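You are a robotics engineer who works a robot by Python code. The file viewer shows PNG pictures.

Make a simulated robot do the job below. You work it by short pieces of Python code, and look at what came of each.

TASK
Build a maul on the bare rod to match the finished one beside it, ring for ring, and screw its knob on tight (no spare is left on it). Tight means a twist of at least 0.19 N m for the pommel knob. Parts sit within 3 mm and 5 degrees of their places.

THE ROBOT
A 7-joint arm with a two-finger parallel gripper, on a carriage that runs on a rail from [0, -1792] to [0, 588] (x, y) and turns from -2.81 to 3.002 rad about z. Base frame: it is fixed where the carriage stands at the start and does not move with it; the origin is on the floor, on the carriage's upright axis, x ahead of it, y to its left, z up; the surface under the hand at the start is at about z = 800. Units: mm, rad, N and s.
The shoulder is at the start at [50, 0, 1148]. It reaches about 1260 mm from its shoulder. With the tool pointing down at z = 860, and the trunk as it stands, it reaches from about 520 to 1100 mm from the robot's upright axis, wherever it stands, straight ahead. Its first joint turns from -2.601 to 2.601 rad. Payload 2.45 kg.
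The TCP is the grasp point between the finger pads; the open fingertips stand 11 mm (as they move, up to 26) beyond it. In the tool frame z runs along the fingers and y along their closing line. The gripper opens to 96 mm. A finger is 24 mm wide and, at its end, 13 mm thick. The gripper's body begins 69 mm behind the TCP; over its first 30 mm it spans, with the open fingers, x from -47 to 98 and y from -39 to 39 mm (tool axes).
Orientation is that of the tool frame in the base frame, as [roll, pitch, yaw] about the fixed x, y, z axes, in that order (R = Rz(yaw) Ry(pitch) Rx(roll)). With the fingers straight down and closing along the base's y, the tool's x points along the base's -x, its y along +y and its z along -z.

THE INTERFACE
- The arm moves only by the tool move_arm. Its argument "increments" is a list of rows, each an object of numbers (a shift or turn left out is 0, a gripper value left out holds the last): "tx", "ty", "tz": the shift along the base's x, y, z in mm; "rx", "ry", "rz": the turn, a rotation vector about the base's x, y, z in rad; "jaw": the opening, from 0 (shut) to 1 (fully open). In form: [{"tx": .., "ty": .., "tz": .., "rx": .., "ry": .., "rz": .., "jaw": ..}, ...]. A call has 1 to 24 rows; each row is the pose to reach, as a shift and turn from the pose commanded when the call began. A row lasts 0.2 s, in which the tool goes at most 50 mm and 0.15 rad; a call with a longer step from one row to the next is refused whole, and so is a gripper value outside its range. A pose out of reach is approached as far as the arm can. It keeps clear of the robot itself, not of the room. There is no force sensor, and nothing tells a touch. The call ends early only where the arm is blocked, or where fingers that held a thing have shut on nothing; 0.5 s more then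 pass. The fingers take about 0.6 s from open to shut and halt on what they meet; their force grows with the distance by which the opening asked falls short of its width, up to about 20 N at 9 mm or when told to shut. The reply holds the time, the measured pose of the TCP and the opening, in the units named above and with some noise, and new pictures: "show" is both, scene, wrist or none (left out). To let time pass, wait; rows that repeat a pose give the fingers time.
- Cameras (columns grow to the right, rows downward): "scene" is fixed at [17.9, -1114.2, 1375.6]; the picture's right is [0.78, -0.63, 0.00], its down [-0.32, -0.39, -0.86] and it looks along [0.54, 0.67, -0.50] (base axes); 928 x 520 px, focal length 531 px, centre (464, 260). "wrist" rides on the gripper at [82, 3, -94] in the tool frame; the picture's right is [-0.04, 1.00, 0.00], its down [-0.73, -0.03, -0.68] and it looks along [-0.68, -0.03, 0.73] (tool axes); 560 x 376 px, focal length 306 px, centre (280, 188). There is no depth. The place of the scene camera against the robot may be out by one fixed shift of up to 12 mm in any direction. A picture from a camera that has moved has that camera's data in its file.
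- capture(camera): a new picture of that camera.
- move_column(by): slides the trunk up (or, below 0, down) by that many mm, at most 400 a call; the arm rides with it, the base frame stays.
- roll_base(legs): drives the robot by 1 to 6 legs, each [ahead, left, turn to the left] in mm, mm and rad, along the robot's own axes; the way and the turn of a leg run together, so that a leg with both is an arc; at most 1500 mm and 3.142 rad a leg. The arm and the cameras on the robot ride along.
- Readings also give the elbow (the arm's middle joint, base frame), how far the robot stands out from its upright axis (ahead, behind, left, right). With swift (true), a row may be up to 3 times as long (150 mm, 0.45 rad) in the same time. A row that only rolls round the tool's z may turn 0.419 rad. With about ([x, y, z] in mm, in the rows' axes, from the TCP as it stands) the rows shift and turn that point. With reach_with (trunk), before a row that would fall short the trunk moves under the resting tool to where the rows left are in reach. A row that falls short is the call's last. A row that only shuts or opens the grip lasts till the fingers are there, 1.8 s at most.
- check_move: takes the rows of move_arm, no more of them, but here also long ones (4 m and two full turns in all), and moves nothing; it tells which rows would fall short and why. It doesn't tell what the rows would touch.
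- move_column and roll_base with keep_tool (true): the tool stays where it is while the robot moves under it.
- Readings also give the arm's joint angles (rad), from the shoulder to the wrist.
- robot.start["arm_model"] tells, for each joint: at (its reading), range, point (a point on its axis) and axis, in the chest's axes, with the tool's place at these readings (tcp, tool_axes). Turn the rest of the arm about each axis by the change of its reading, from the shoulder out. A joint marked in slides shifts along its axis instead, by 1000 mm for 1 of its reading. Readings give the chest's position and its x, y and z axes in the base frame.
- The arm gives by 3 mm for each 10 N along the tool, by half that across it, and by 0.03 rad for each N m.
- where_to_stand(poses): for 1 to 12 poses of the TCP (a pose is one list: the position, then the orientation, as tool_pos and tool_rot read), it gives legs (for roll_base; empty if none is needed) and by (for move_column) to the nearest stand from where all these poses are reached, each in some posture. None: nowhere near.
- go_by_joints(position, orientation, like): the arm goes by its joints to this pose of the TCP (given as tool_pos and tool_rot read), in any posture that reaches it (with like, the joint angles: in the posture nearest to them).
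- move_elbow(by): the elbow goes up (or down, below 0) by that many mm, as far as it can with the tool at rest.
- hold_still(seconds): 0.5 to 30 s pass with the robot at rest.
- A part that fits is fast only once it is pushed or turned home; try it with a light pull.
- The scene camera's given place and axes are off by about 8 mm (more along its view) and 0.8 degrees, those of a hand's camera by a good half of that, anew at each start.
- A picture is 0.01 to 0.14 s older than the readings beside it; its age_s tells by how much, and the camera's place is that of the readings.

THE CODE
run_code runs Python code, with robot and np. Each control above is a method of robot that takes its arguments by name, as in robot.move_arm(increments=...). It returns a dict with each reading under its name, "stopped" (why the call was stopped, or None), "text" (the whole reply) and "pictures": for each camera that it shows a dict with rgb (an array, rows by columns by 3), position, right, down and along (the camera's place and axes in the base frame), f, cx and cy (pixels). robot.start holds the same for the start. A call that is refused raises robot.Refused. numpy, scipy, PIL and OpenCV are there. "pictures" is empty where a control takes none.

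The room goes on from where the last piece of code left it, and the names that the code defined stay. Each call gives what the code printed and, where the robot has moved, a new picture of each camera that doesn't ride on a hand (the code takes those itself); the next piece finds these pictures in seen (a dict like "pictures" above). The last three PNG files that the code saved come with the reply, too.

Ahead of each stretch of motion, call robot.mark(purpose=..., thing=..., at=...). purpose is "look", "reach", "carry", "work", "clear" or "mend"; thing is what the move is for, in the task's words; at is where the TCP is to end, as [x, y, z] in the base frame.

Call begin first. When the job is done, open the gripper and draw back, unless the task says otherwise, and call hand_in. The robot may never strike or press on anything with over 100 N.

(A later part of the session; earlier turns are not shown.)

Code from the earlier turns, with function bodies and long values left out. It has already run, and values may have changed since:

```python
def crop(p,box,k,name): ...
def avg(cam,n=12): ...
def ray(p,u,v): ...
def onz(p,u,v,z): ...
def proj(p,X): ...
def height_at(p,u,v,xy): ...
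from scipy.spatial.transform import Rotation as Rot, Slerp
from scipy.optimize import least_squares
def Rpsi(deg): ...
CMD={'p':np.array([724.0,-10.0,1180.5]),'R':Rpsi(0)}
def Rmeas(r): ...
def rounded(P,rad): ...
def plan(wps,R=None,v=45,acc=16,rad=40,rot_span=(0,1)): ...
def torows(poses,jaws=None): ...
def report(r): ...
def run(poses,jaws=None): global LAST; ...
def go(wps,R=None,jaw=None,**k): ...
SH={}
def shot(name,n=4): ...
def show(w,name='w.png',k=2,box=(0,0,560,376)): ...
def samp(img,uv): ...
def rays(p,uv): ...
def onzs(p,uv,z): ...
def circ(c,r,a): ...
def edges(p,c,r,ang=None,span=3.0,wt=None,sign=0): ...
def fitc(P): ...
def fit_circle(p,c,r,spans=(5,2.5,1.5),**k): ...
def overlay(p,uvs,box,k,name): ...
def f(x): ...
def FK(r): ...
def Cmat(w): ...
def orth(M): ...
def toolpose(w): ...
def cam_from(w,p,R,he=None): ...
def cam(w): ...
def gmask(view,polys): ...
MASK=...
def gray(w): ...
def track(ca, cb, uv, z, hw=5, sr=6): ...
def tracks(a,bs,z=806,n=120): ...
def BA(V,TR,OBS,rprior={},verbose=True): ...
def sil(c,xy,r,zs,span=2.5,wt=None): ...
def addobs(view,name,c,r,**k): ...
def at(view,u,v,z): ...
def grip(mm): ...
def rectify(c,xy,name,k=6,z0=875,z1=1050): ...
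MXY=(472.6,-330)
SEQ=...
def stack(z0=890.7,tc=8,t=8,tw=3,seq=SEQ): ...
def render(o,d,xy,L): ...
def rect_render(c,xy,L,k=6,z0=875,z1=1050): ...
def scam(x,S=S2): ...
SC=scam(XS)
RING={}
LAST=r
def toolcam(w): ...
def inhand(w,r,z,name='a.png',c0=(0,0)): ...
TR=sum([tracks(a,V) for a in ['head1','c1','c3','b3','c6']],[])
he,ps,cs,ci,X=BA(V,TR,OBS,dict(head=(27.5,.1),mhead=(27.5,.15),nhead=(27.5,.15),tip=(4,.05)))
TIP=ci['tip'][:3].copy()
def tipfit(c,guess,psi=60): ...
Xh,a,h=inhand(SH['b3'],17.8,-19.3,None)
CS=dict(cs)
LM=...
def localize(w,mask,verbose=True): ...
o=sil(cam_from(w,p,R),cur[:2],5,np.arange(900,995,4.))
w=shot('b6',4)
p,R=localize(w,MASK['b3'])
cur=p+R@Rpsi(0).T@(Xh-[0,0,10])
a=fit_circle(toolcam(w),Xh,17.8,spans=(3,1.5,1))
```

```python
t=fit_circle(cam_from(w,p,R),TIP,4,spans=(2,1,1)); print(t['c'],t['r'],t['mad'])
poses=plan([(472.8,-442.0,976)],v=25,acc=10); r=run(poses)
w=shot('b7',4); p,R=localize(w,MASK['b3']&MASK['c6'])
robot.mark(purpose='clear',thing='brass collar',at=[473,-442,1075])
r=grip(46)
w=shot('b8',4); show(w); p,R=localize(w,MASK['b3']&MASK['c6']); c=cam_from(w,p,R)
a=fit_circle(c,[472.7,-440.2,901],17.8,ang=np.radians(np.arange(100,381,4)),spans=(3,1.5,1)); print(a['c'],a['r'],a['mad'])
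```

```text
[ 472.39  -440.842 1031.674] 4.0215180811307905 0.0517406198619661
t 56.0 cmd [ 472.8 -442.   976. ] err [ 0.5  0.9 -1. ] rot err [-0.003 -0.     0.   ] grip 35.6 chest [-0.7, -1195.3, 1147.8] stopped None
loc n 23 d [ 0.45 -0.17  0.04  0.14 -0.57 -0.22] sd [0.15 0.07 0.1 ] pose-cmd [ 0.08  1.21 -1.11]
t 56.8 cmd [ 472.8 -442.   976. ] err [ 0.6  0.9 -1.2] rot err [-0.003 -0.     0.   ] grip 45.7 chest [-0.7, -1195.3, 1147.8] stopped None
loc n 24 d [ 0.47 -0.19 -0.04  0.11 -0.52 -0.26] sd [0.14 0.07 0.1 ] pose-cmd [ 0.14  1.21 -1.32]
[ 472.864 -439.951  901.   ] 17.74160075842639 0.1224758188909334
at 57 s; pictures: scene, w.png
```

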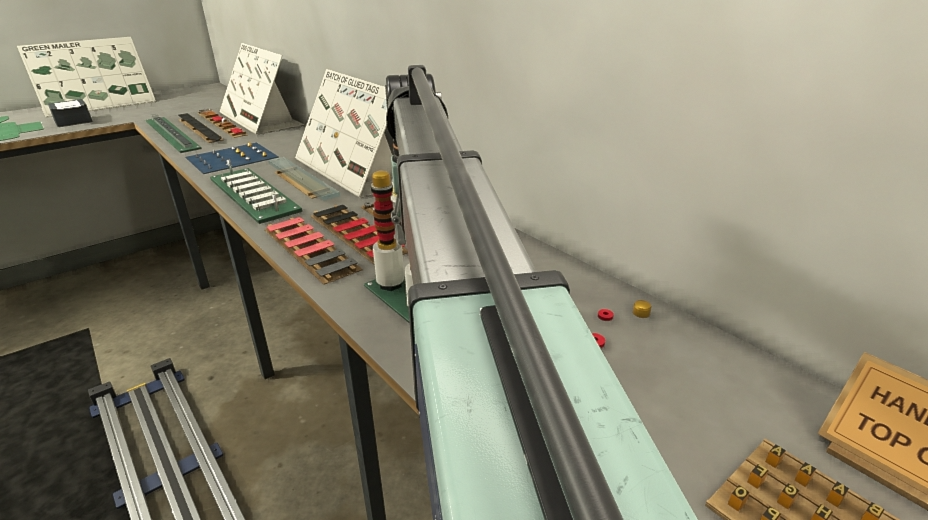

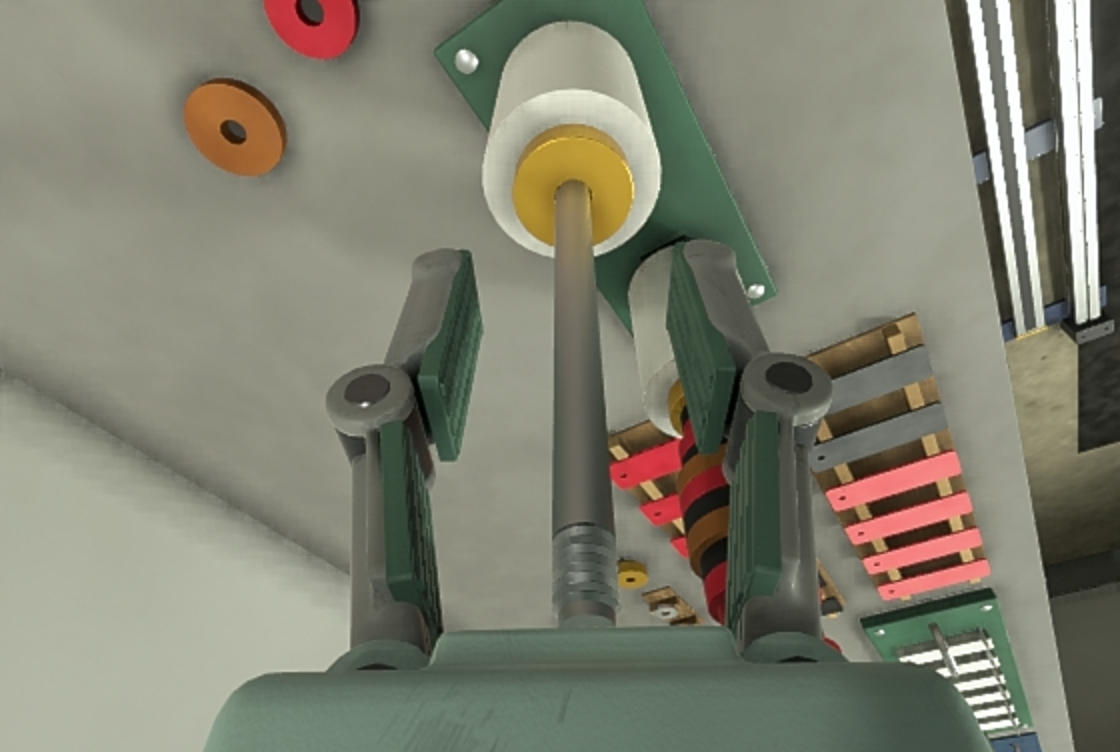

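```python
TABLE=796.6; ROD=np.array([472.65,-440.4]); TIPZ=1031.7; TOP=901.0
DIA=dict(blk1=28,red6=28,red1=34,blk4=34,tan1=40,red5=40,blk2=40,tan3=40,blk5=34,red2=34,red3=28,tan4=28,red4=34,blk3=40,red7=40,tan2=34,washer=38)
ORDER=['blk1','red6','red1','blk4','tan1','red5','blk2','tan3','blk5','red2','red3','tan4','red4','blk3']
assert [({'b':'k'}.get(n[0],n[0]),DIA[n]) for n in ORDER]==SEQ
LOOSE=set(DIA); REST=onz(SC,566,316,800)
def words(n): return 'steel washer' if n=='washer' else {28:'small',34:'middle',40:'large'}[DIA[n]]+' '+{'b':'black','r':'red','t':'tan'}[n[0]]+' ring'
def boxd(P,lo,hi): return np.linalg.norm(np.maximum(np.maximum(np.array(lo)-P,P-np.array(hi)),0),axis=-1)
def fclear(n,psi,op):
    a=np.radians(psi); M=np.array([[np.cos(a),np.sin(a)],[-np.sin(a),np.cos(a)]]); d=[]
    for c,r in [(RING[m][:2],DIA[m]/2) for m in LOOSE if m!=n]+[(REST[:2],30)]:
        q=np.abs(M@(c-RING[n][:2])); d.append(boxd(q,(-12,0),(12,op/2+13))-r)
    return min(d)
def obstacles():
    a=np.linspace(0,2*np.pi,24,endpoint=False); P=[]
    for xy,L in [(ROD,[(27.5,817,891)]+[(r,za,zb) for _,r,za,zb in stack(891,10)[1:] if zb<TOP+1]+[(5,891,TIPZ)]),(MXY,[(27.5,817,891),(20,891,1043)])]:
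        for r,za,zb in L:
            for z in np.linspace(za,zb,int((zb-za)/6)+2): P.append(circ([*xy,z],r,a))
    return np.vstack(P)
def clearance(poses,op,held=0):
    O=obstacles(); out=[]; prev=(CMD['p'],CMD['R'])
    for p1,R in poses:
        for t in (.33,.67,1):
            p=prev[0]+(p1-prev[0])*t; Q=(O-p)@R@Rpsi(0).T; A=Q.copy(); A[:,1]=np.abs(A[:,1])
            d=[boxd(A,(-12,op/2,-26.5),(12,op/2+13,15)).min(),boxd(A,(-13,min(op/2,13),15),(13,op/2+25,69)).min(),boxd(Q,(-98,-39,69),(47,39,160)).min(),boxd(Q,(-42,-55,150),(42,55,260)).min()]
            wc=p-217*R[:,2]; sh=np.array([50,-1195,1148.]); u=(sh-wc)/np.linalg.norm(sh-wc); s=np.clip((O-wc)@u,60,2000); d.append(np.linalg.norm(O-wc-s[:,None]*u,axis=1).min()-62)
            d.append(np.hypot(np.maximum(np.hypot(Q[:,0],Q[:,1])-held,0),np.maximum(np.maximum(-29-Q[:,2],Q[:,2]+18),0)).min() if held else 99)
            out.append(d)
        prev=(p1,R)
    return np.min(out,0).round(1)
def fwd(psi): return np.array([np.cos(np.radians(psi)),np.sin(np.radians(psi)),0])
ST={}
def approach(n):
    op=DIA[n]+16
    psi=next(60+d for d in sorted(range(-90,91,5),key=abs) if fclear(n,60+d,op)>7)
    hov=np.r_[RING[n][:2]+[.5,-1],850]; p=CMD['p']; a=p-fwd(60)*62+[0,0,12]
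    b=np.r_[hov[:2],900 if np.linalg.norm(hov[:2]-ROD)>170 else 965]
    poses=plan([a,b,hov],Rpsi(psi),rad=[28,50],rot_span=(.25,.9)); cl=clearance(poses,op); print(n,'psi',psi,'clear',cl,'rows',len(poses)); assert cl.min()>2.9
    robot.mark(purpose='reach',thing=words(n),at=[*map(float,RING[n][:2].round(1)),824])
    k=next(i for i,(q,_) in enumerate(poses) if np.linalg.norm(q[:2]-ROD)>50)
    run(poses,{k:op} if abs(op-LAST['grip_width'])>3 else None); return look_ring(n,psi)
def look_ring(n,psi):
    w=shot(n+'_h'); p,R=toolpose(w); c=cam(w)
    h=fit_circle(c,RING[n],5.3,spans=(7,4,2,1)); a=fit_circle(c,h['c'],DIA[n]/2,spans=(3,1.5,1)); h=fit_circle(c,a['c'],5.3,spans=(2,1))
    print('rim',a['c'],round(2*a['r'],2),round(a['mad'],3),'hole',h['c'],round(2*h['r'],2),'vs scene',(a['c']-RING[n])[:2],'pose-cmd',p-CMD['p'])
    overlay(w,[a['uv'],h['uv']],(130,20,450,240),3,'a.png')
    ST.update(n=n,psi=psi,top=a['c'],r=a['r'],p=p)
    return a['mad']<.2 and abs(a['r']-DIA[n]/2)<.6 and np.linalg.norm(a['c']-h['c'])<.6 and np.linalg.norm(a['c']-RING[n])<8
print(approach('blk1'))
```

```text
blk1 psi 60 clear [ 16.1   7.1  14.   87.7 107.7  99. ] rows 9
t 59.1 cmd [ 535.3 -649.   850. ] err [ 1.3 -1.   1. ] rot err [-0.001  0.002  0.   ] grip 45.7 chest [-0.7, -1195.3, 1147.8] stopped None
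rim [ 535.175 -648.188  804.7  ] 27.56 0.06 hole [ 535.177 -648.117  804.7  ] 10.55 vs scene [ 0.337 -0.17 ] pose-cmd [ 0.439 -0.477  0.449]
True
at 59 s; pictures: scene, a.png
```

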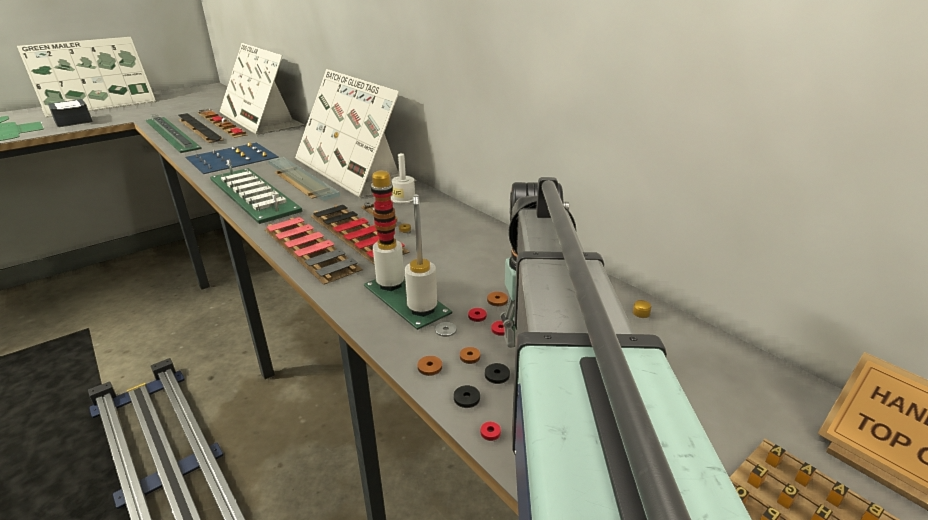

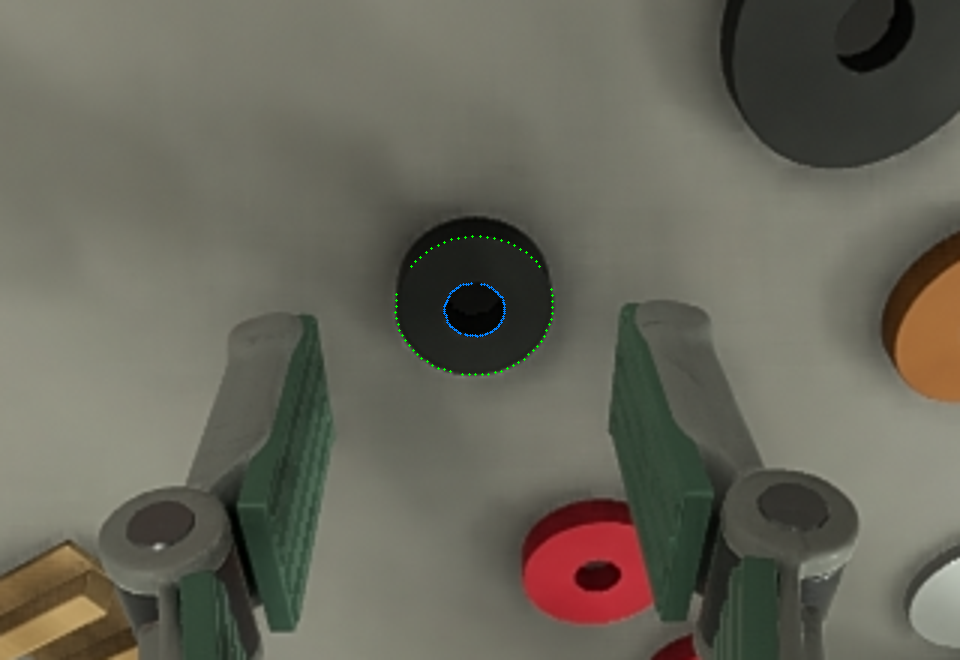

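```python
def grasp():
    n=ST['n']; tgt=CMD['p']+(ST['top']+[0,0,19.6]-ST['p'])
    poses=plan([tgt],v=15,acc=8); r=run(poses+[poses[-1],poses[-1]],{len(poses)+1:0})
    w=shot(n+'_g'); p,R=toolpose(w); z=ST['top'][2]-p[2]
    X,a,h=inhand(w,DIA[n]/2-.2,z,'a.png'); ST['zh']=(z+X[2])/2
    assert abs(r['grip_width']-DIA[n])<2.5 and abs(X[2]-z)<3
def carry():
    n=ST['n']; p=CMD['p']; w=SH[n+'_g']
    a=fit_circle(toolcam(w),[0,0,ST['zh']],DIA[n]/2-.2,spans=(5,2.5,1)); off=Rpsi(60)@Rpsi(0).T@a['c']
    end=np.r_[ROD-off[:2]+[.5,-.5],TIPZ+4.5+8-off[2]]
    u=(p-end)*[1,1,0]; D=np.linalg.norm(u); u/=D
    wps=[p+[0,0,70 if D>170 else 140],end+u*62+[0,0,16],end+[0,0,16],end]
    poses=plan(wps,Rpsi(60),rad=[50,40,12],rot_span=(.1,.8)); cl=clearance(poses,DIA[n],DIA[n]/2); print('clear',cl,'rows',len(poses)); assert cl.min()>2
    robot.mark(purpose='carry',thing=words(n),at=[472.7,-440.5,float(max(976,round(TOP+28)))])
    run(poses); return align()
def align(save='b.png'):
    n=ST['n']; w=shot(n+'_a',6); X,a,h=inhand(w,DIA[n]/2-.2,ST['zh'],None)
    ST['Xh']=(a['c']+h['c'])/2; ST['rh']=a['r']; ST['rimc']=a['c']
    p,R=localize(w,MASK['b3']); cur=p+R@Rpsi(0).T@(ST['Xh']-[0,0,8]); e=np.r_[ROD,TIPZ]-cur
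    if TOP<975:
        o=sil(cam_from(w,p,R),ROD,5,np.arange(TOP+6,992,2.)); print('rod sides',np.median(o[0][1]).round(2),np.median(o[1][1]).round(2))
    print('to go',e); ST['e']=e
    overlay(w,[a['uv'],h['uv']],(130,0,450,220),3,save)
    assert abs(X[2]-ST['zh'])<2 and np.linalg.norm(a['c']-h['c'])<.5
    return e
grasp(); e=carry()
```

```text
t 61.1 cmd [ 534.7 -647.7  823.9] err [-1.6 -1.5  1.9] rot err [0.001 0.    0.003] grip 27.7 chest [-1.1, -1195.5, 1147.8] stopped None
in hand: rim [  0.727  -0.015 -21.114] 13.78 0.07 hole [  0.88    0.048 -21.114] 5.29 scaled [  0.823  -0.015 -21.246]
clear [ 11.   49.2  73.7 118.4 181.7   4.7] rows 11
t 63.9 cmd [ 472.7 -441.6 1065.4] err [ 1.2 -0.6  0.3] rot err [ 0.001  0.001 -0.001] grip 27.7 chest [-0.7, -1195.3, 1147.8] stopped None
in hand: rim [ -1.278  -0.406 -21.18 ] 15.57 0.31 hole [ -1.976   0.022 -21.18 ] 3.19 scaled [-10.654  -0.378  -7.927]
loc n 61 d [ 0.37 -0.73 -0.11  0.44 -0.66 -0.03] sd [0.19 0.08 0.12] pose-cmd [ 1.2  -1.16  0.49]
rod sides 5.0 -5.08
to go [-0.651  3.804 -4.99 ]
Traceback (most recent call last):
  File "code34", line 27, in <module>
    grasp(); e=carry()
               ~~~~~^^
  File "code34", line 16, in carry
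    run(poses); return align()
                       ~~~~~^^
  File "code34", line 25, in align
    assert abs(X[2]-ST['zh'])<2 and np.linalg.norm(a['c']-h['c'])<.5
           ^^^^^^^^^^^^^^^^^^^^^^^^^^^^^^^^^^^^^^^^^^^^^^^^^^^^^^^^^
AssertionError
at 64 s; pictures: scene, a.png, b.png
```

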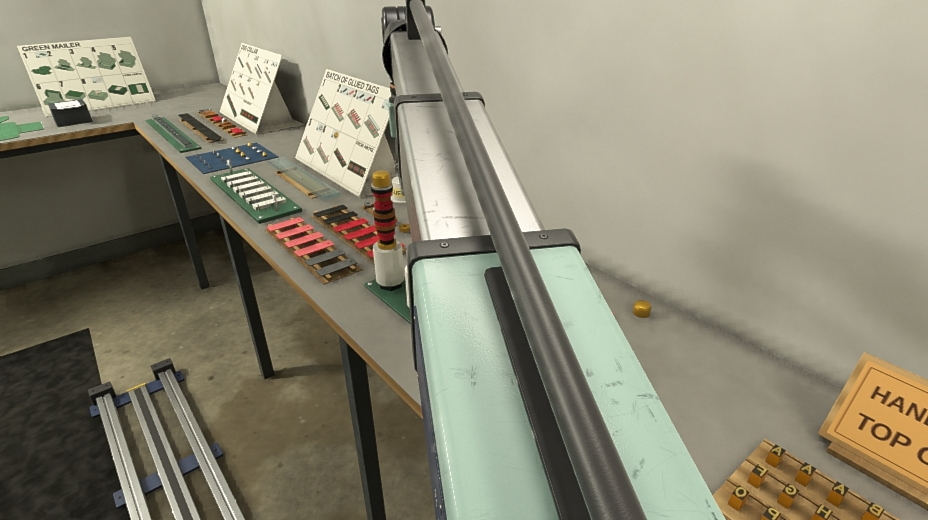

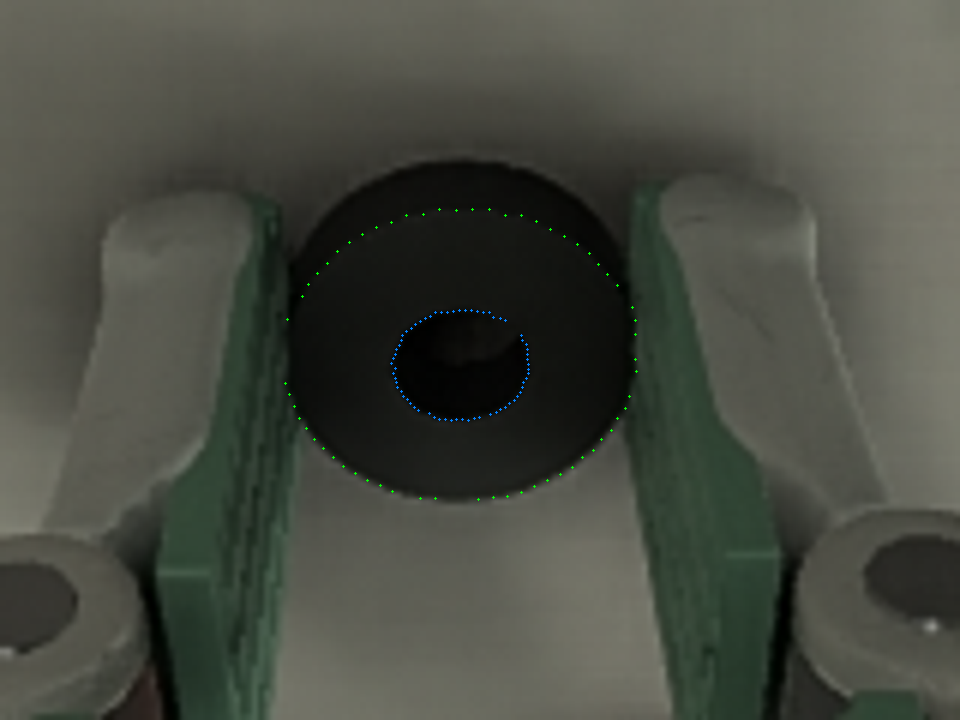

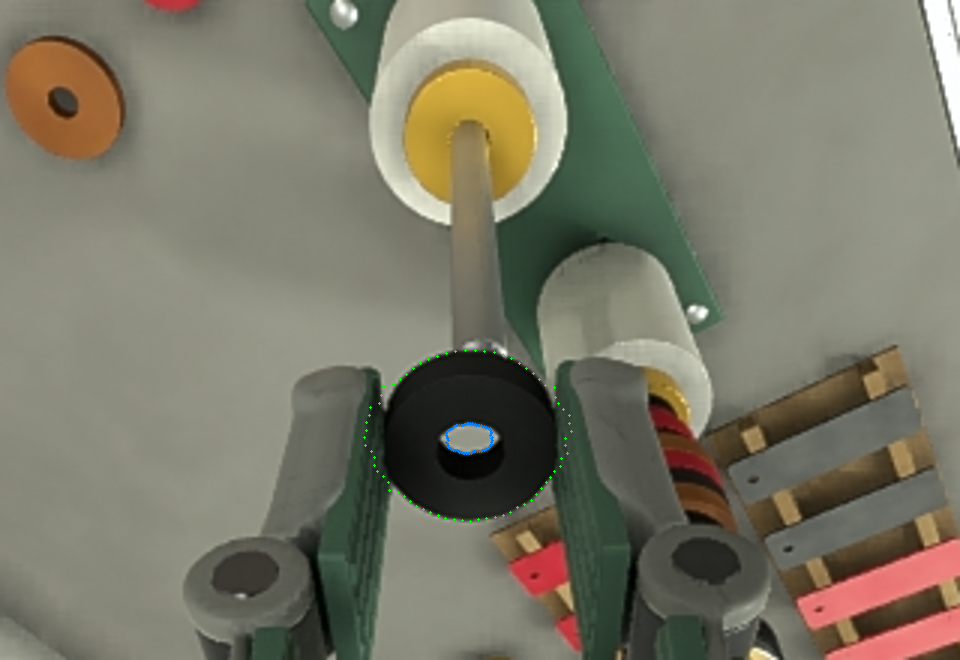

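```python
def refit(w,c0,r):
    c=toolcam(w); a=fit_circle(c,c0,r,spans=(1.5,1,1)); h=fit_circle(c,a['c'],5.3,spans=(1,.8))
    X=c['position']+(a['c']-c['position'])*r/a['r']
    print('in hand: rim',a['c'],round(a['r'],2),round(a['mad'],3),'hole',h['c'],round(h['r'],2),'scaled',X); return X,a,h
def grasp():
    n=ST['n']; tgt=CMD['p']+(ST['top']+[0,0,19.4]-ST['p'])
    poses=plan([tgt],v=15,acc=8); r=run(poses+[poses[-1],poses[-1]],{len(poses)+1:0})
    w=shot(n+'_g'); p,R=toolpose(w); z=ST['top'][2]-p[2]; rr=DIA[n]/2-.2; c=toolcam(w)
    uv,_=edges(c,[0,0,z],rr,ang=np.radians(np.arange(-40,41,4)),span=7); P=onzs(c,uv,z); x0=np.median(P[:,0]-np.sqrt(rr*rr-P[:,1]**2))
    X,a,h=refit(w,[x0,0,z],rr); overlay(w,[a['uv'],h['uv']],(210,90,370,210),4,'a.png')
    ST['zh']=(z+X[2])/2; ST['Xg']=(a['c']+X)/2
    assert abs(r['grip_width']-DIA[n])<2.5 and abs(X[2]-z)<3
def carry():
    n=ST['n']; p=CMD['p']; off=Rpsi(60)@Rpsi(0).T@ST['Xg']
    end=np.r_[ROD-off[:2]+[0,-.2],TIPZ+4.5+8-off[2]]
    u=(p-end)*[1,1,0]; D=np.linalg.norm(u); u/=D
    wps=[p+[0,0,70 if D>170 else 140],end+u*62+[0,0,16],end+[0,0,16],end]
    poses=plan(wps,Rpsi(60),rad=[50,40,12],rot_span=(.1,.8)); cl=clearance(poses,DIA[n],DIA[n]/2); print('clear',cl,'rows',len(poses)); assert cl.min()>2
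    robot.mark(purpose='carry',thing=words(n),at=[472.7,-440.5,float(max(976,round(TOP+29)))])
    run(poses); return align()
def align(save='b.png'):
    n=ST['n']; w=shot(n+'_a',6); X,a,h=refit(w,ST['Xg'],DIA[n]/2-.2)
    ST['Xh']=a['c']; ST['rh']=a['r']
    p,R=localize(w,MASK['b3']); cur=p+R@Rpsi(0).T@(ST['Xh']-[0,0,8]); e=np.r_[ROD,TIPZ]-cur
    if TOP<975:
        o=sil(cam_from(w,p,R),ROD,5,np.arange(TOP+6,992,2.)); print('rod sides',np.median(o[0][1]).round(2),np.median(o[1][1]).round(2))
    print('to go',e); ST['e']=e
    overlay(w,[a['uv'],h['uv']],(130,0,450,220),3,save)
    assert np.linalg.norm(a['c']-ST['Xg'])<.5 and abs(X[2]-ST['zh'])<2.5
    return e
ST['Xg']=np.array([.78,0,-21.18]); e=align()
```

```text
in hand: rim [  0.756   0.005 -21.18 ] 13.8 0.065 hole [  0.845   0.014 -21.18 ] 5.33 scaled [  0.777   0.005 -21.21 ]
loc n 61 d [ 0.38 -0.73 -0.12  0.44 -0.66 -0.02] sd [0.19 0.08 0.12] pose-cmd [ 1.2  -1.15  0.48]
rod sides 5.0 -5.08
to go [-1.675  1.64  -4.985]
at 64 s; pictures: b.png
```

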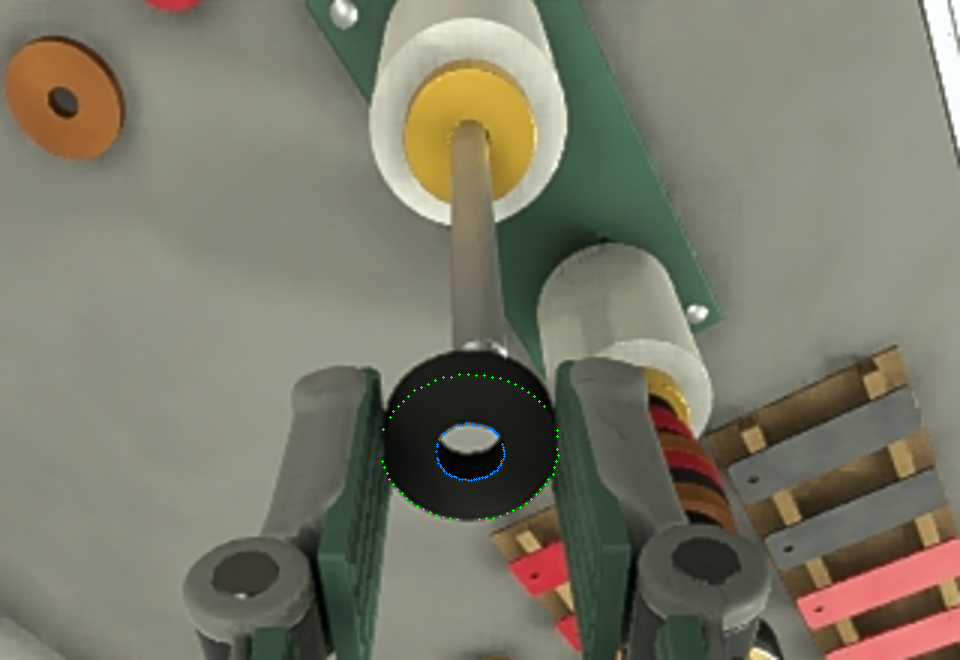

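```python
def nudge():
    e=ST['e']; run([(CMD['p']+[e[0],e[1],min(0,e[2]+2.2)],CMD['R'])]); return align()
e=nudge()
```

```text
t 64.7 cmd [ 471.1 -439.9 1062.6] err [-0.2 -2.   0.3] rot err [ 0.001  0.001 -0.001] grip 27.7 chest [-0.7, -1195.3, 1147.8] stopped None
in hand: rim [  0.75    0.002 -21.18 ] 13.79 0.064 hole [  0.884   0.031 -21.18 ] 5.3 scaled [  0.791   0.002 -21.236]
loc n 60 d [-0.39  0.17 -0.81 -0.02 -1.24  0.88] sd [0.22 0.08 0.12] pose-cmd [ 0.33 -0.9   0.02]
rod sides 5.06 -4.94
to go [ 0.854 -0.247 -1.74 ]
at 65 s; pictures: scene, b.png
```

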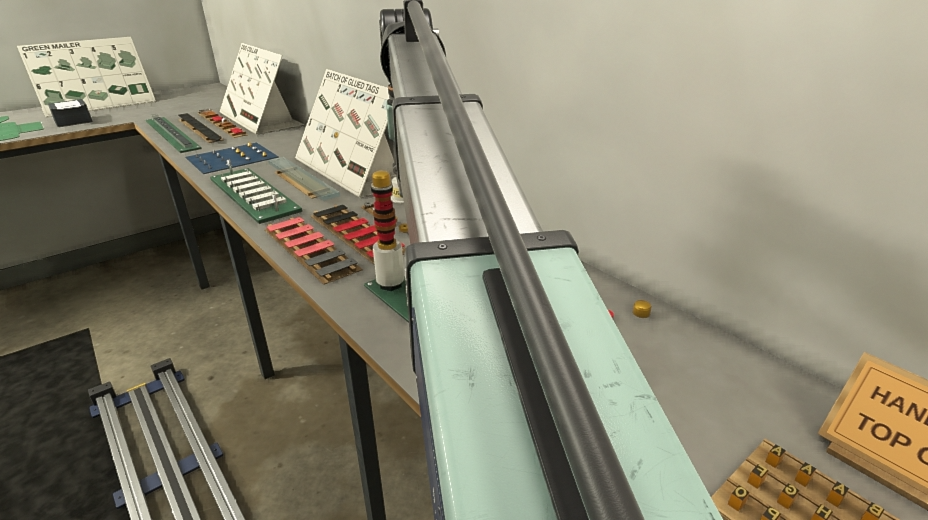

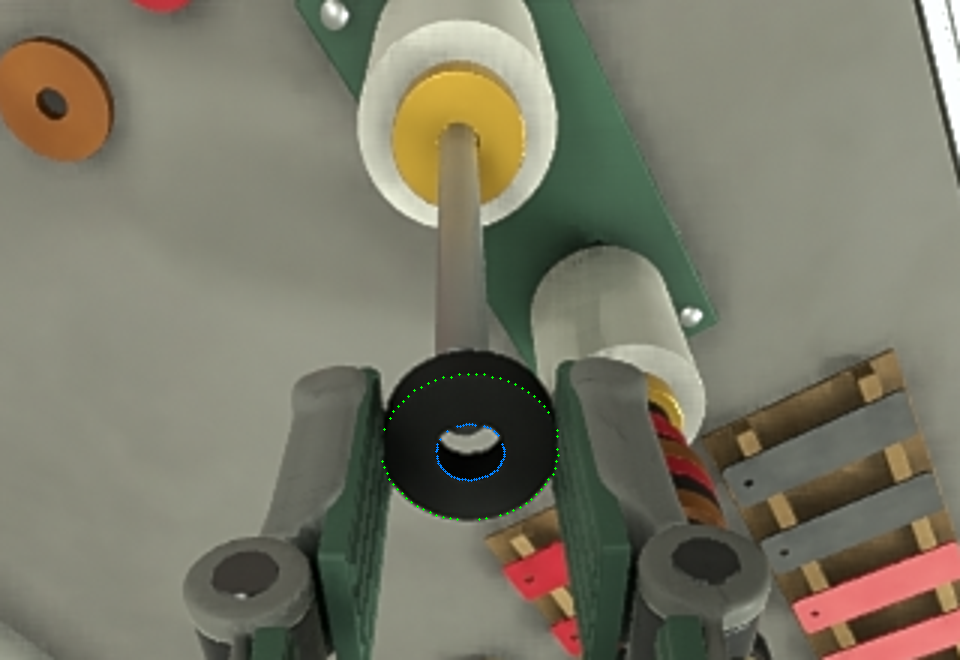

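```python
def insert(extra=(0,0)):
    n=ST['n']; e=ST['e']; p=CMD['p']+[e[0]+extra[0],e[1]+extra[1],0]; g=-e[2]
    ds=[max(0,g-1.5),g+1,g+4,g+8,g+12]
    run([(p-[0,0,d],CMD['R']) for d in ds])
    w=shot(n+'_i',4); show(w,'c.png',4,(200,70,380,210)); pp,R=localize(w,MASK['b3']); cur=pp+R@Rpsi(0).T@(ST['Xh']-[0,0,8]); print('rel',np.r_[ROD,TIPZ]-cur)
    X,a,h=refit(w,ST['Xh'],ST['rh']); ST['e2']=np.r_[ROD,TIPZ]-cur; ST['err2']=pp-CMD['p']
    t=fit_circle(cam_from(w,pp,R),np.r_[cur[:2],TIPZ],4,spans=(1.5,1,1)); print('tip',t['c'],round(t['r'],2),round(t['mad'],3))
    return np.linalg.norm(a['c']-ST['Xh'])<.8 and a['mad']<.2 and ST['e2'][2]>9.5
print(insert((.05,-.2)))
```

```text
t 66.1 cmd [ 472.  -440.4 1048.9] err [ 2.5  0.6 -0.1] rot err [ 0.001  0.001 -0.001] grip 27.7 chest [-0.7, -1195.3, 1147.8] stopped None
loc n 55 d [-0.55 -1.17  0.32 -0.42 -1.63  0.1 ] sd [0.23 0.08 0.12] pose-cmd [ 0.85 -0.11  0.95]
rel [-0.571 -0.573 11.074]
in hand: rim [  0.74   -0.008 -21.18 ] 13.79 0.064 hole [  0.789   0.091 -21.18 ] 5.25 scaled [  0.764  -0.008 -21.213]
tip [ 473.016 -439.95  1031.7  ] 4.09 0.055
True
at 66 s; pictures: scene, c.png
```

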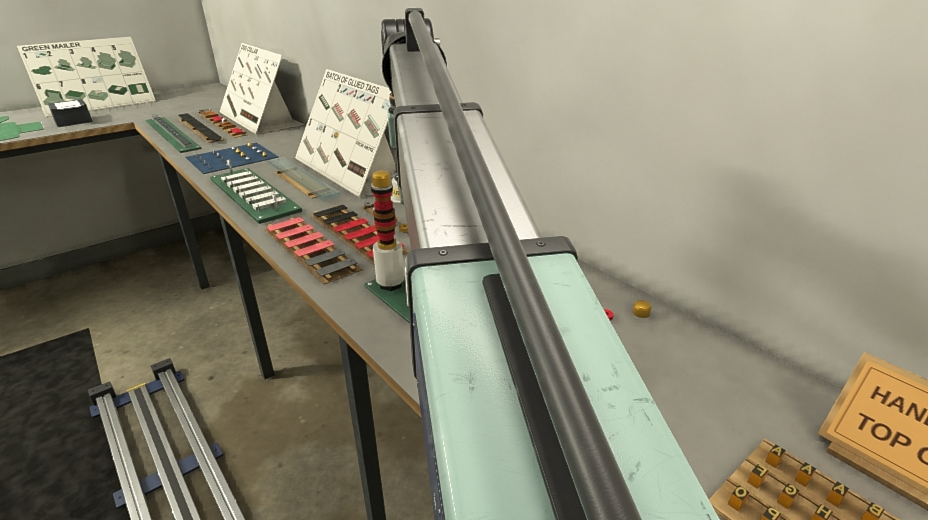

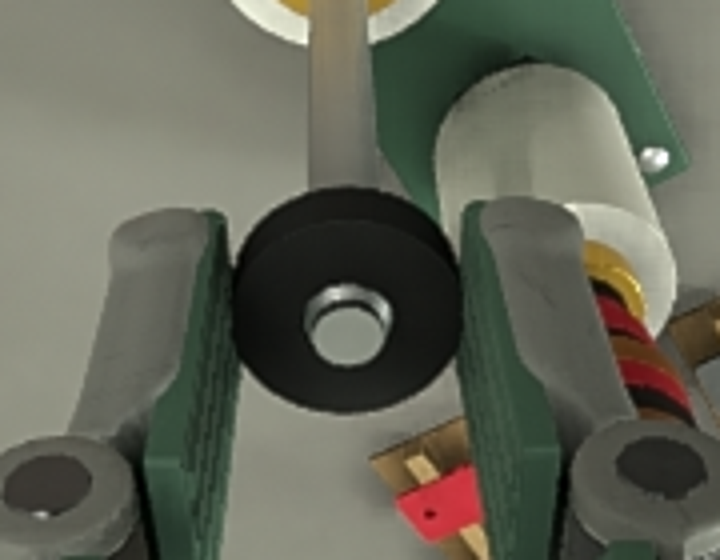

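```python
def lower_release(nxt_open):
    global TOP
    n=ST['n']; off=Rpsi(60)@Rpsi(0).T@ST['Xh']
    end=np.r_[ROD-off[:2]+[0,-.2],max(976,TOP+2.5+8-off[2])]
    run(plan([end],v=25,acc=10))
    robot.mark(purpose='clear',thing=words(n),at=[*map(float,(end-fwd(60)*62+[0,0,12]).round())])
    grip(max(DIA[n]+10,nxt_open)); LOOSE.discard(n); TOP+=8
    return seated(n)
def seated(n):
    w=shot(n+'_r',4); p,R=localize(w,MASK['b3']&MASK['head4']); c=cam_from(w,p,R)
    a=fit_circle(c,[*ROD,TOP],DIA[n]/2-.2,ang=np.radians(np.arange(100,381,4)),spans=(1.5,1,1)); print('seat',a['c'],round(2*a['r'],2),round(a['mad'],3))
    overlay(w,[proj(c,circ([*ROD,TOP],DIA[n]/2,np.linspace(0,6.28,40)))],(150,0,450,260),3,'d.png')
    return np.linalg.norm(a['c'][:2]-ROD)<1.3 and abs(a['r']-DIA[n]/2)<.8 and a['mad']<.2
ok=lower_release(44); print(ok)
if ok: print(approach('red6'))
```

```text
t 67.6 cmd [ 472.3 -441.3  976. ] err [ 1.4 -0.2  0.9] rot err [ 0.001  0.001 -0.001] grip 27.7 chest [-0.7, -1195.4, 1147.8] stopped None
t 68.2 cmd [ 472.3 -441.3  976. ] err [ 1.5 -0.   0.5] rot err [ 0.001  0.001 -0.001] grip 44.1 chest [-0.7, -1195.3, 1147.8] stopped None
loc n 24 d [ 0.24 -0.47  0.21 -0.95 -0.72  0.03] sd [0.15 0.08 0.12] pose-cmd [0.5  0.67 1.34]
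seat [ 472.751 -440.138  909.   ] 27.81 0.067
True
red6 psi 60 clear [ 16.9   7.9  14.   91.9 107.5  99. ] rows 11
t 70.9 cmd [ 377.2 -738.3  850. ] err [-1.  -1.2 -1.2] rot err [0.    0.001 0.003] grip 44.1 chest [-0.7, -1195.3, 1147.8] stopped None
rim [ 377.567 -737.965  804.7  ] 27.55 0.058 hole [ 377.62  -737.847  804.7  ] 10.5 vs scene [ 0.857 -0.632] pose-cmd [-1.105 -0.618 -2.009]
True
at 71 s; pictures: scene, d.png, a.png
```

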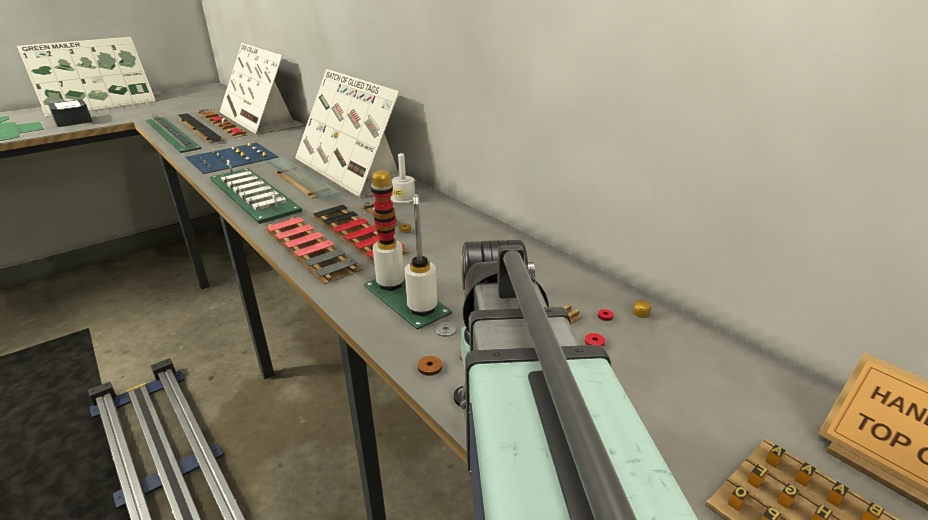

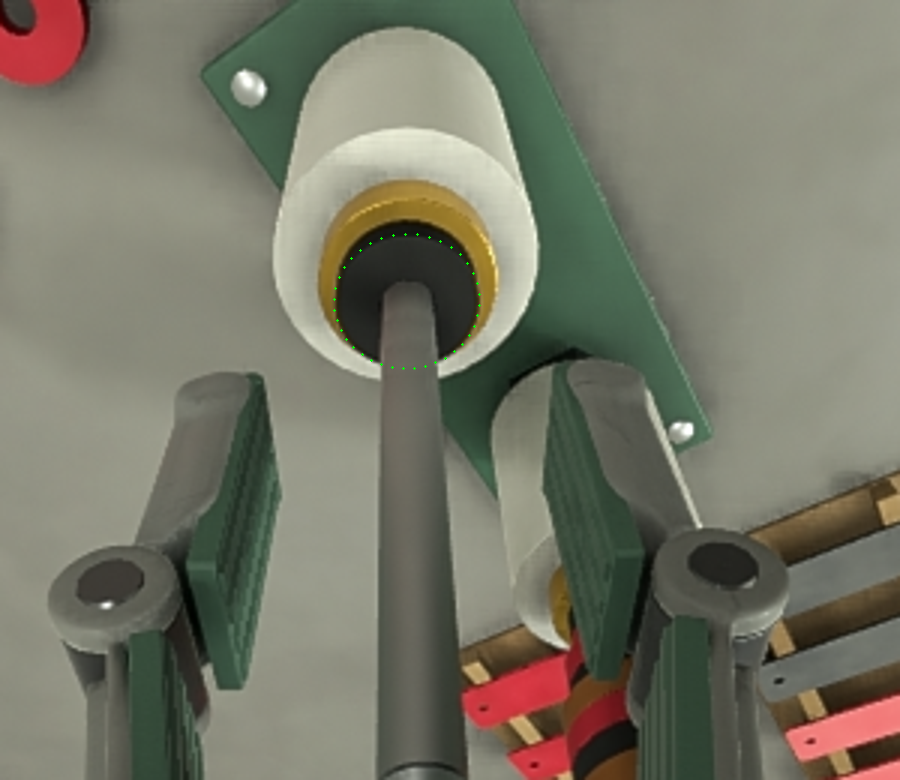

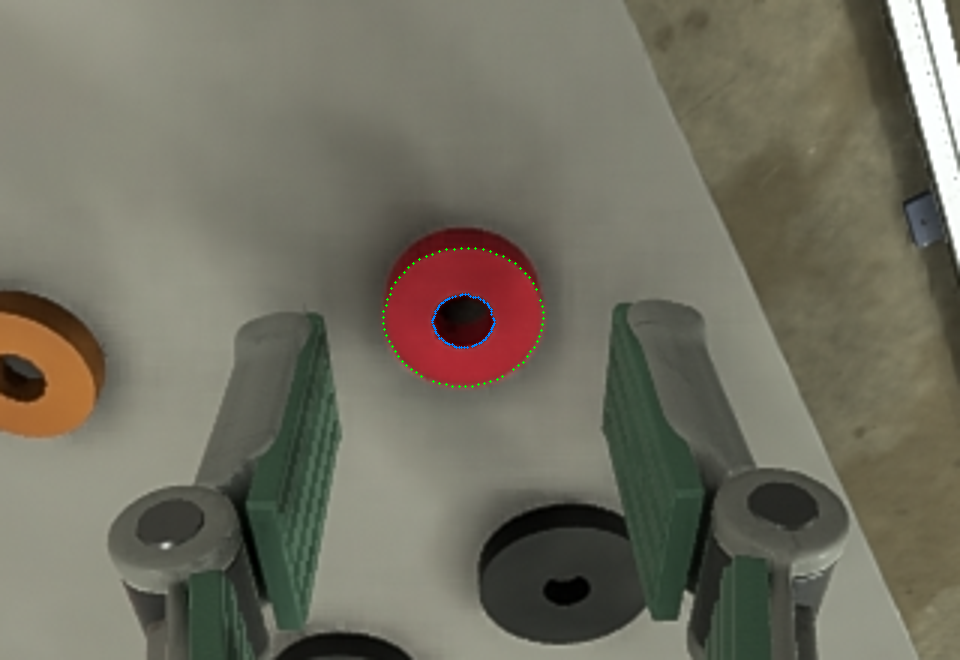

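```python
def thread():
    ST['p']=(ST['p']+CMD['p'])/2
    grasp(); e=carry()
    if np.linalg.norm(e[:2])>1.4: ST['e'][:2]*=.8; e=nudge()
    assert np.linalg.norm(e[:2])<=1.4 and -8<e[2]<0
    return insert()
print(thread())
```

```text
t 72.9 cmd [ 378.1 -737.7  825.1] err [-1.4 -0.4  1.7] rot err [ 0.     0.001 -0.001] grip 28.0 chest [-0.8, -1195.5, 1147.8] stopped None
in hand: rim [  0.276  -0.027 -21.731] 13.87 0.075 hole [  0.451   0.048 -21.731] 5.3 scaled [ -0.171  -0.028 -21.108]
clear [ 11.6  49.6  96.9 167.3 185.8   4.9] rows 13
t 76.1 cmd [ 472.6 -440.6 1065.6] err [-1.2 -0.2 -0.5] rot err [ 0.     0.001 -0.001] grip 28.0 chest [-0.7, -1195.3, 1147.8] stopped None
in hand: rim [ -0.01   -0.015 -21.419] 13.84 0.094 hole [  0.123   0.02  -21.419] 5.34 scaled [ -0.28   -0.016 -21.043]
loc n 62 d [ 0.34  0.28  0.35  0.95 -1.79  0.37] sd [0.23 0.08 0.12] pose-cmd [-1.94  1.25 -0.31]
rod sides 4.94 -5.15
to go [ 1.961 -1.039 -4.187]
t 76.7 cmd [ 474.2 -441.5 1063.6] err [-1.7  1.1 -0.4] rot err [ 0.     0.001 -0.001] grip 28.0 chest [-0.6, -1195.3, 1147.8] stopped None
in hand: rim [ -0.016  -0.017 -21.419] 13.84 0.097 hole [  0.194   0.029 -21.419] 5.29 scaled [ -0.238  -0.017 -21.11 ]
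loc n 61 d [ 0.04 -0.11 -0.27  0.54 -0.75 -0.15] sd [0.19 0.08 0.12] pose-cmd [-1.9   0.87 -0.76]
rod sides 5.0 -5.0
to go [ 0.364  0.175 -1.752]
t 78.1 cmd [ 474.5 -441.3 1049.9] err [-0.5  0.7  0.9] rot err [ 0.     0.001 -0.001] grip 28.0 chest [-0.7, -1195.3, 1147.8] stopped None
loc n 55 d [-0.31 -0.62 -0.43  0.3  -0.63 -0.33] sd [0.18 0.08 0.12] pose-cmd [-1.39  1.07  0.42]
rel [-0.507 -0.167 10.815]
in hand: rim [ -0.017  -0.012 -21.419] 13.84 0.098 hole [  0.167   0.056 -21.419] 5.43 scaled [ -0.059  -0.012 -21.36 ]
tip [ 472.623 -440.36  1031.7  ] 4.05 0.045
True
at 78 s; pictures: scene, a.png, b.png, c.png
```

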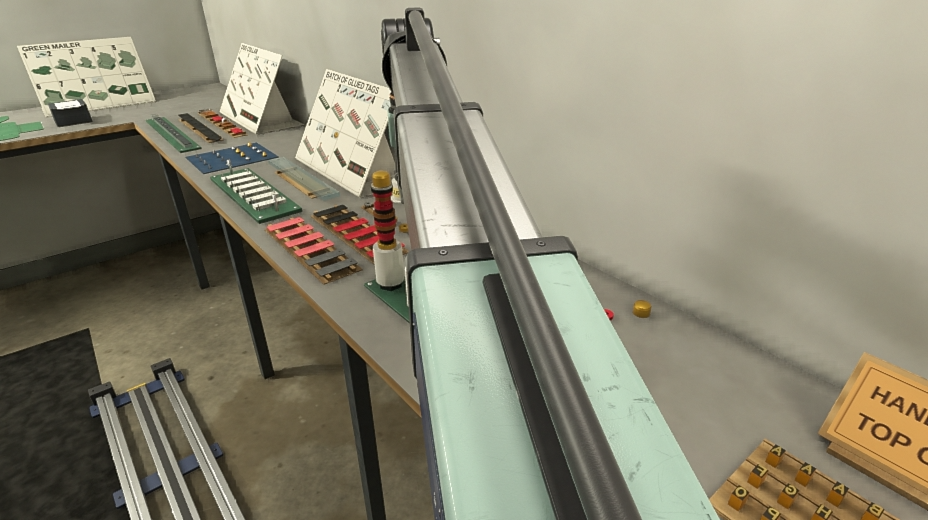

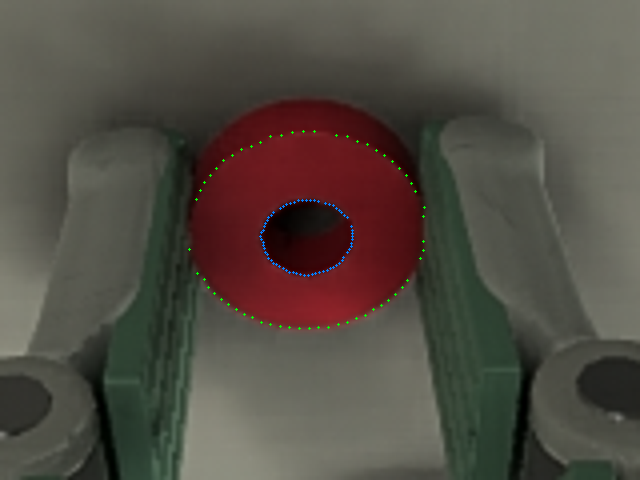

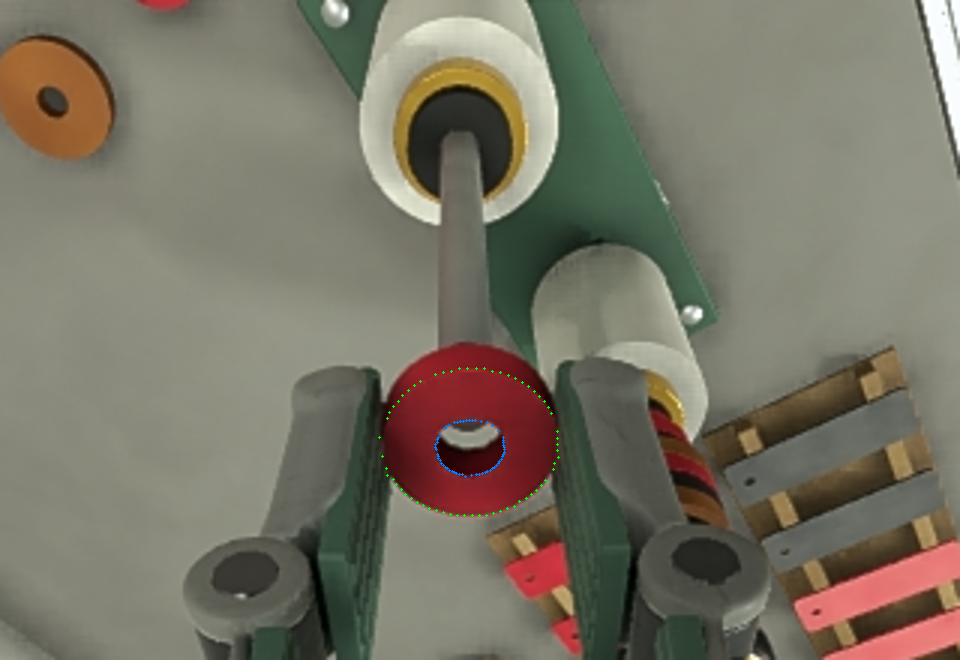

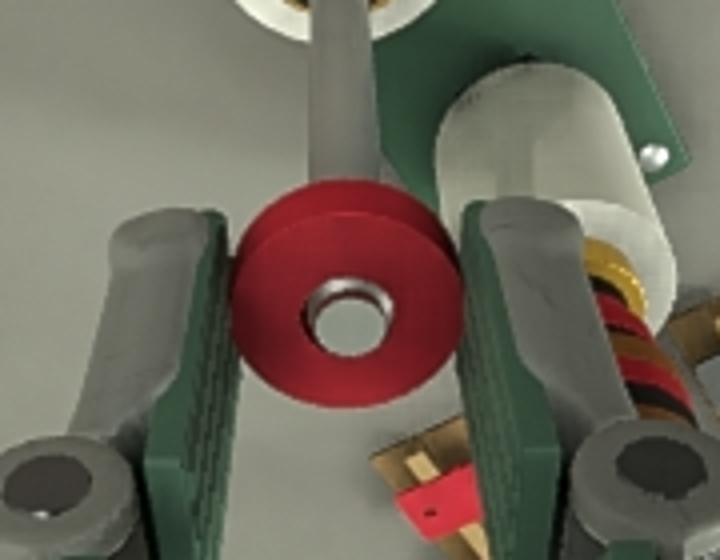

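```python
def clearance(poses,op,held=0):
    O=obstacles(); out=[]; prev=(CMD['p'],CMD['R'])
    for p1,R in poses:
        for t in (.33,.67,1):
            p=prev[0]+(p1-prev[0])*t; Q=(O-p)@R@Rpsi(0).T; A=Q.copy(); A[:,1]=np.abs(A[:,1])
            d=[boxd(A,(-12,op/2,-29.5),(12,op/2+13,12)).min(),boxd(A,(-13,min(op/2,13),12),(13,op/2+25,66)).min(),boxd(Q,(-98,-39,66),(47,39,160)).min(),boxd(Q,(-42,-55,147),(42,55,260)).min()]
            wc=p-214*R[:,2]; sh=np.array([50,-1195,1145.]); u=(sh-wc)/np.linalg.norm(sh-wc); s=np.clip((O-wc)@u,60,2000); d.append(np.linalg.norm(O-wc-s[:,None]*u,axis=1).min()-62)
            d.append(np.hypot(np.maximum(np.hypot(Q[:,0],Q[:,1])-held,0),np.maximum(np.maximum(-30.5-Q[:,2],Q[:,2]+18),0)).min() if held else 99)
            out.append(d)
        prev=(p1,R)
    return np.min(out,0).round(1)
def thread():
    ST['p']=(ST['p']+CMD['p'])/2-[0,0,3.1]
    grasp(); e=carry()
    if np.linalg.norm(e[:2])>1.6: ST['e'][:2]*=.85; e=nudge()
    assert np.linalg.norm(e[:2])<=1.6 and -8<e[2]<0
    return insert()
ok=lower_release(50); print(ok)
if ok: ok=approach('red1'); print(ok)
if ok: print(thread())
```

```text
t 79.8 cmd [ 472.6 -440.6  976. ] err [ 1.1 -0.7  0.2] rot err [ 0.     0.001 -0.001] grip 28.0 chest [-0.7, -1195.3, 1147.8] stopped None
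t 80.3 cmd [ 472.6 -440.6  976. ] err [ 1.2 -0.7  0.1] rot err [ 0.     0.001 -0.001] grip 50.1 chest [-0.7, -1195.3, 1147.8] stopped None
loc n 24 d [-0.03  0.21  0.27 -0.24 -0.62  0.3 ] sd [0.15 0.08 0.1 ] pose-cmd [-0.22  0.6   0.39]
seat [ 472.41  -440.203  917.   ] 27.77 0.097
True
red1 psi 60 clear [19.9  7.9 10.9 38.4 68.8 99. ] rows 9
t 82.7 cmd [ 541.6 -517.7  850. ] err [ 1.4 -2.  -2.1] rot err [ 0.     0.001 -0.001] grip 50.1 chest [-0.7, -1195.3, 1147.8] stopped None
rim [ 540.895 -516.924  804.7  ] 33.61 0.051 hole [ 540.985 -516.839  804.7  ] 10.55 vs scene [-0.215 -0.204] pose-cmd [ 1.067 -2.052 -1.391]
True
t 84.6 cmd [ 540.4 -515.9  827.9] err [-0.3 -1.6 -1.1] rot err [ 0.     0.001 -0.001] grip 33.5 chest [-0.7, -1195.3, 1147.8] stopped None
in hand: rim [  0.283   0.01  -22.923] 16.82 0.066 hole [  0.404   0.045 -22.923] 5.31 scaled [  0.159   0.01  -22.748]
clear [13.2 30.1 30.6 36.4 62.8  4.8] rows 10
t 87.2 cmd [ 472.5 -440.8 1067. ] err [-1.6  0.9 -1.9] rot err [ 0.     0.001 -0.001] grip 33.5 chest [-0.7, -1195.3, 1147.8] stopped None
in hand: rim [  0.1    -0.045 -22.836] 16.82 0.096 hole [  0.305   0.049 -22.836] 5.32 scaled [  0.012  -0.045 -22.713]
loc n 63 d [ 0.38 -1.1   0.27  0.77 -1.04 -0.56] sd [0.21 0.08 0.12] pose-cmd [-1.37  0.36 -1.11]
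rod sides 5.0 -5.07
to go [ 1.358 -0.076 -3.392]
t 88.6 cmd [ 473.9 -440.9 1051.6] err [-0.6  0.1  1. ] rot err [ 0.     0.001 -0.001] grip 33.5 chest [-0.7, -1195.3, 1147.8] stopped None
loc n 55 d [ 0.1  -0.51 -0.38  0.29 -1.69 -0.29] sd [0.22 0.08 0.11] pose-cmd [-0.42 -0.04 -0.04]
rel [-0.961  0.419 10.936]
in hand: rim [  0.096  -0.054 -22.836] 16.82 0.093 hole [  0.318   0.247 -22.836] 5.51 scaled [  0.097  -0.054 -22.837]
tip [ 472.673 -440.837 1031.7  ] 4.07 0.06
True
at 89 s; pictures: scene, a.png, b.png, c.png
```

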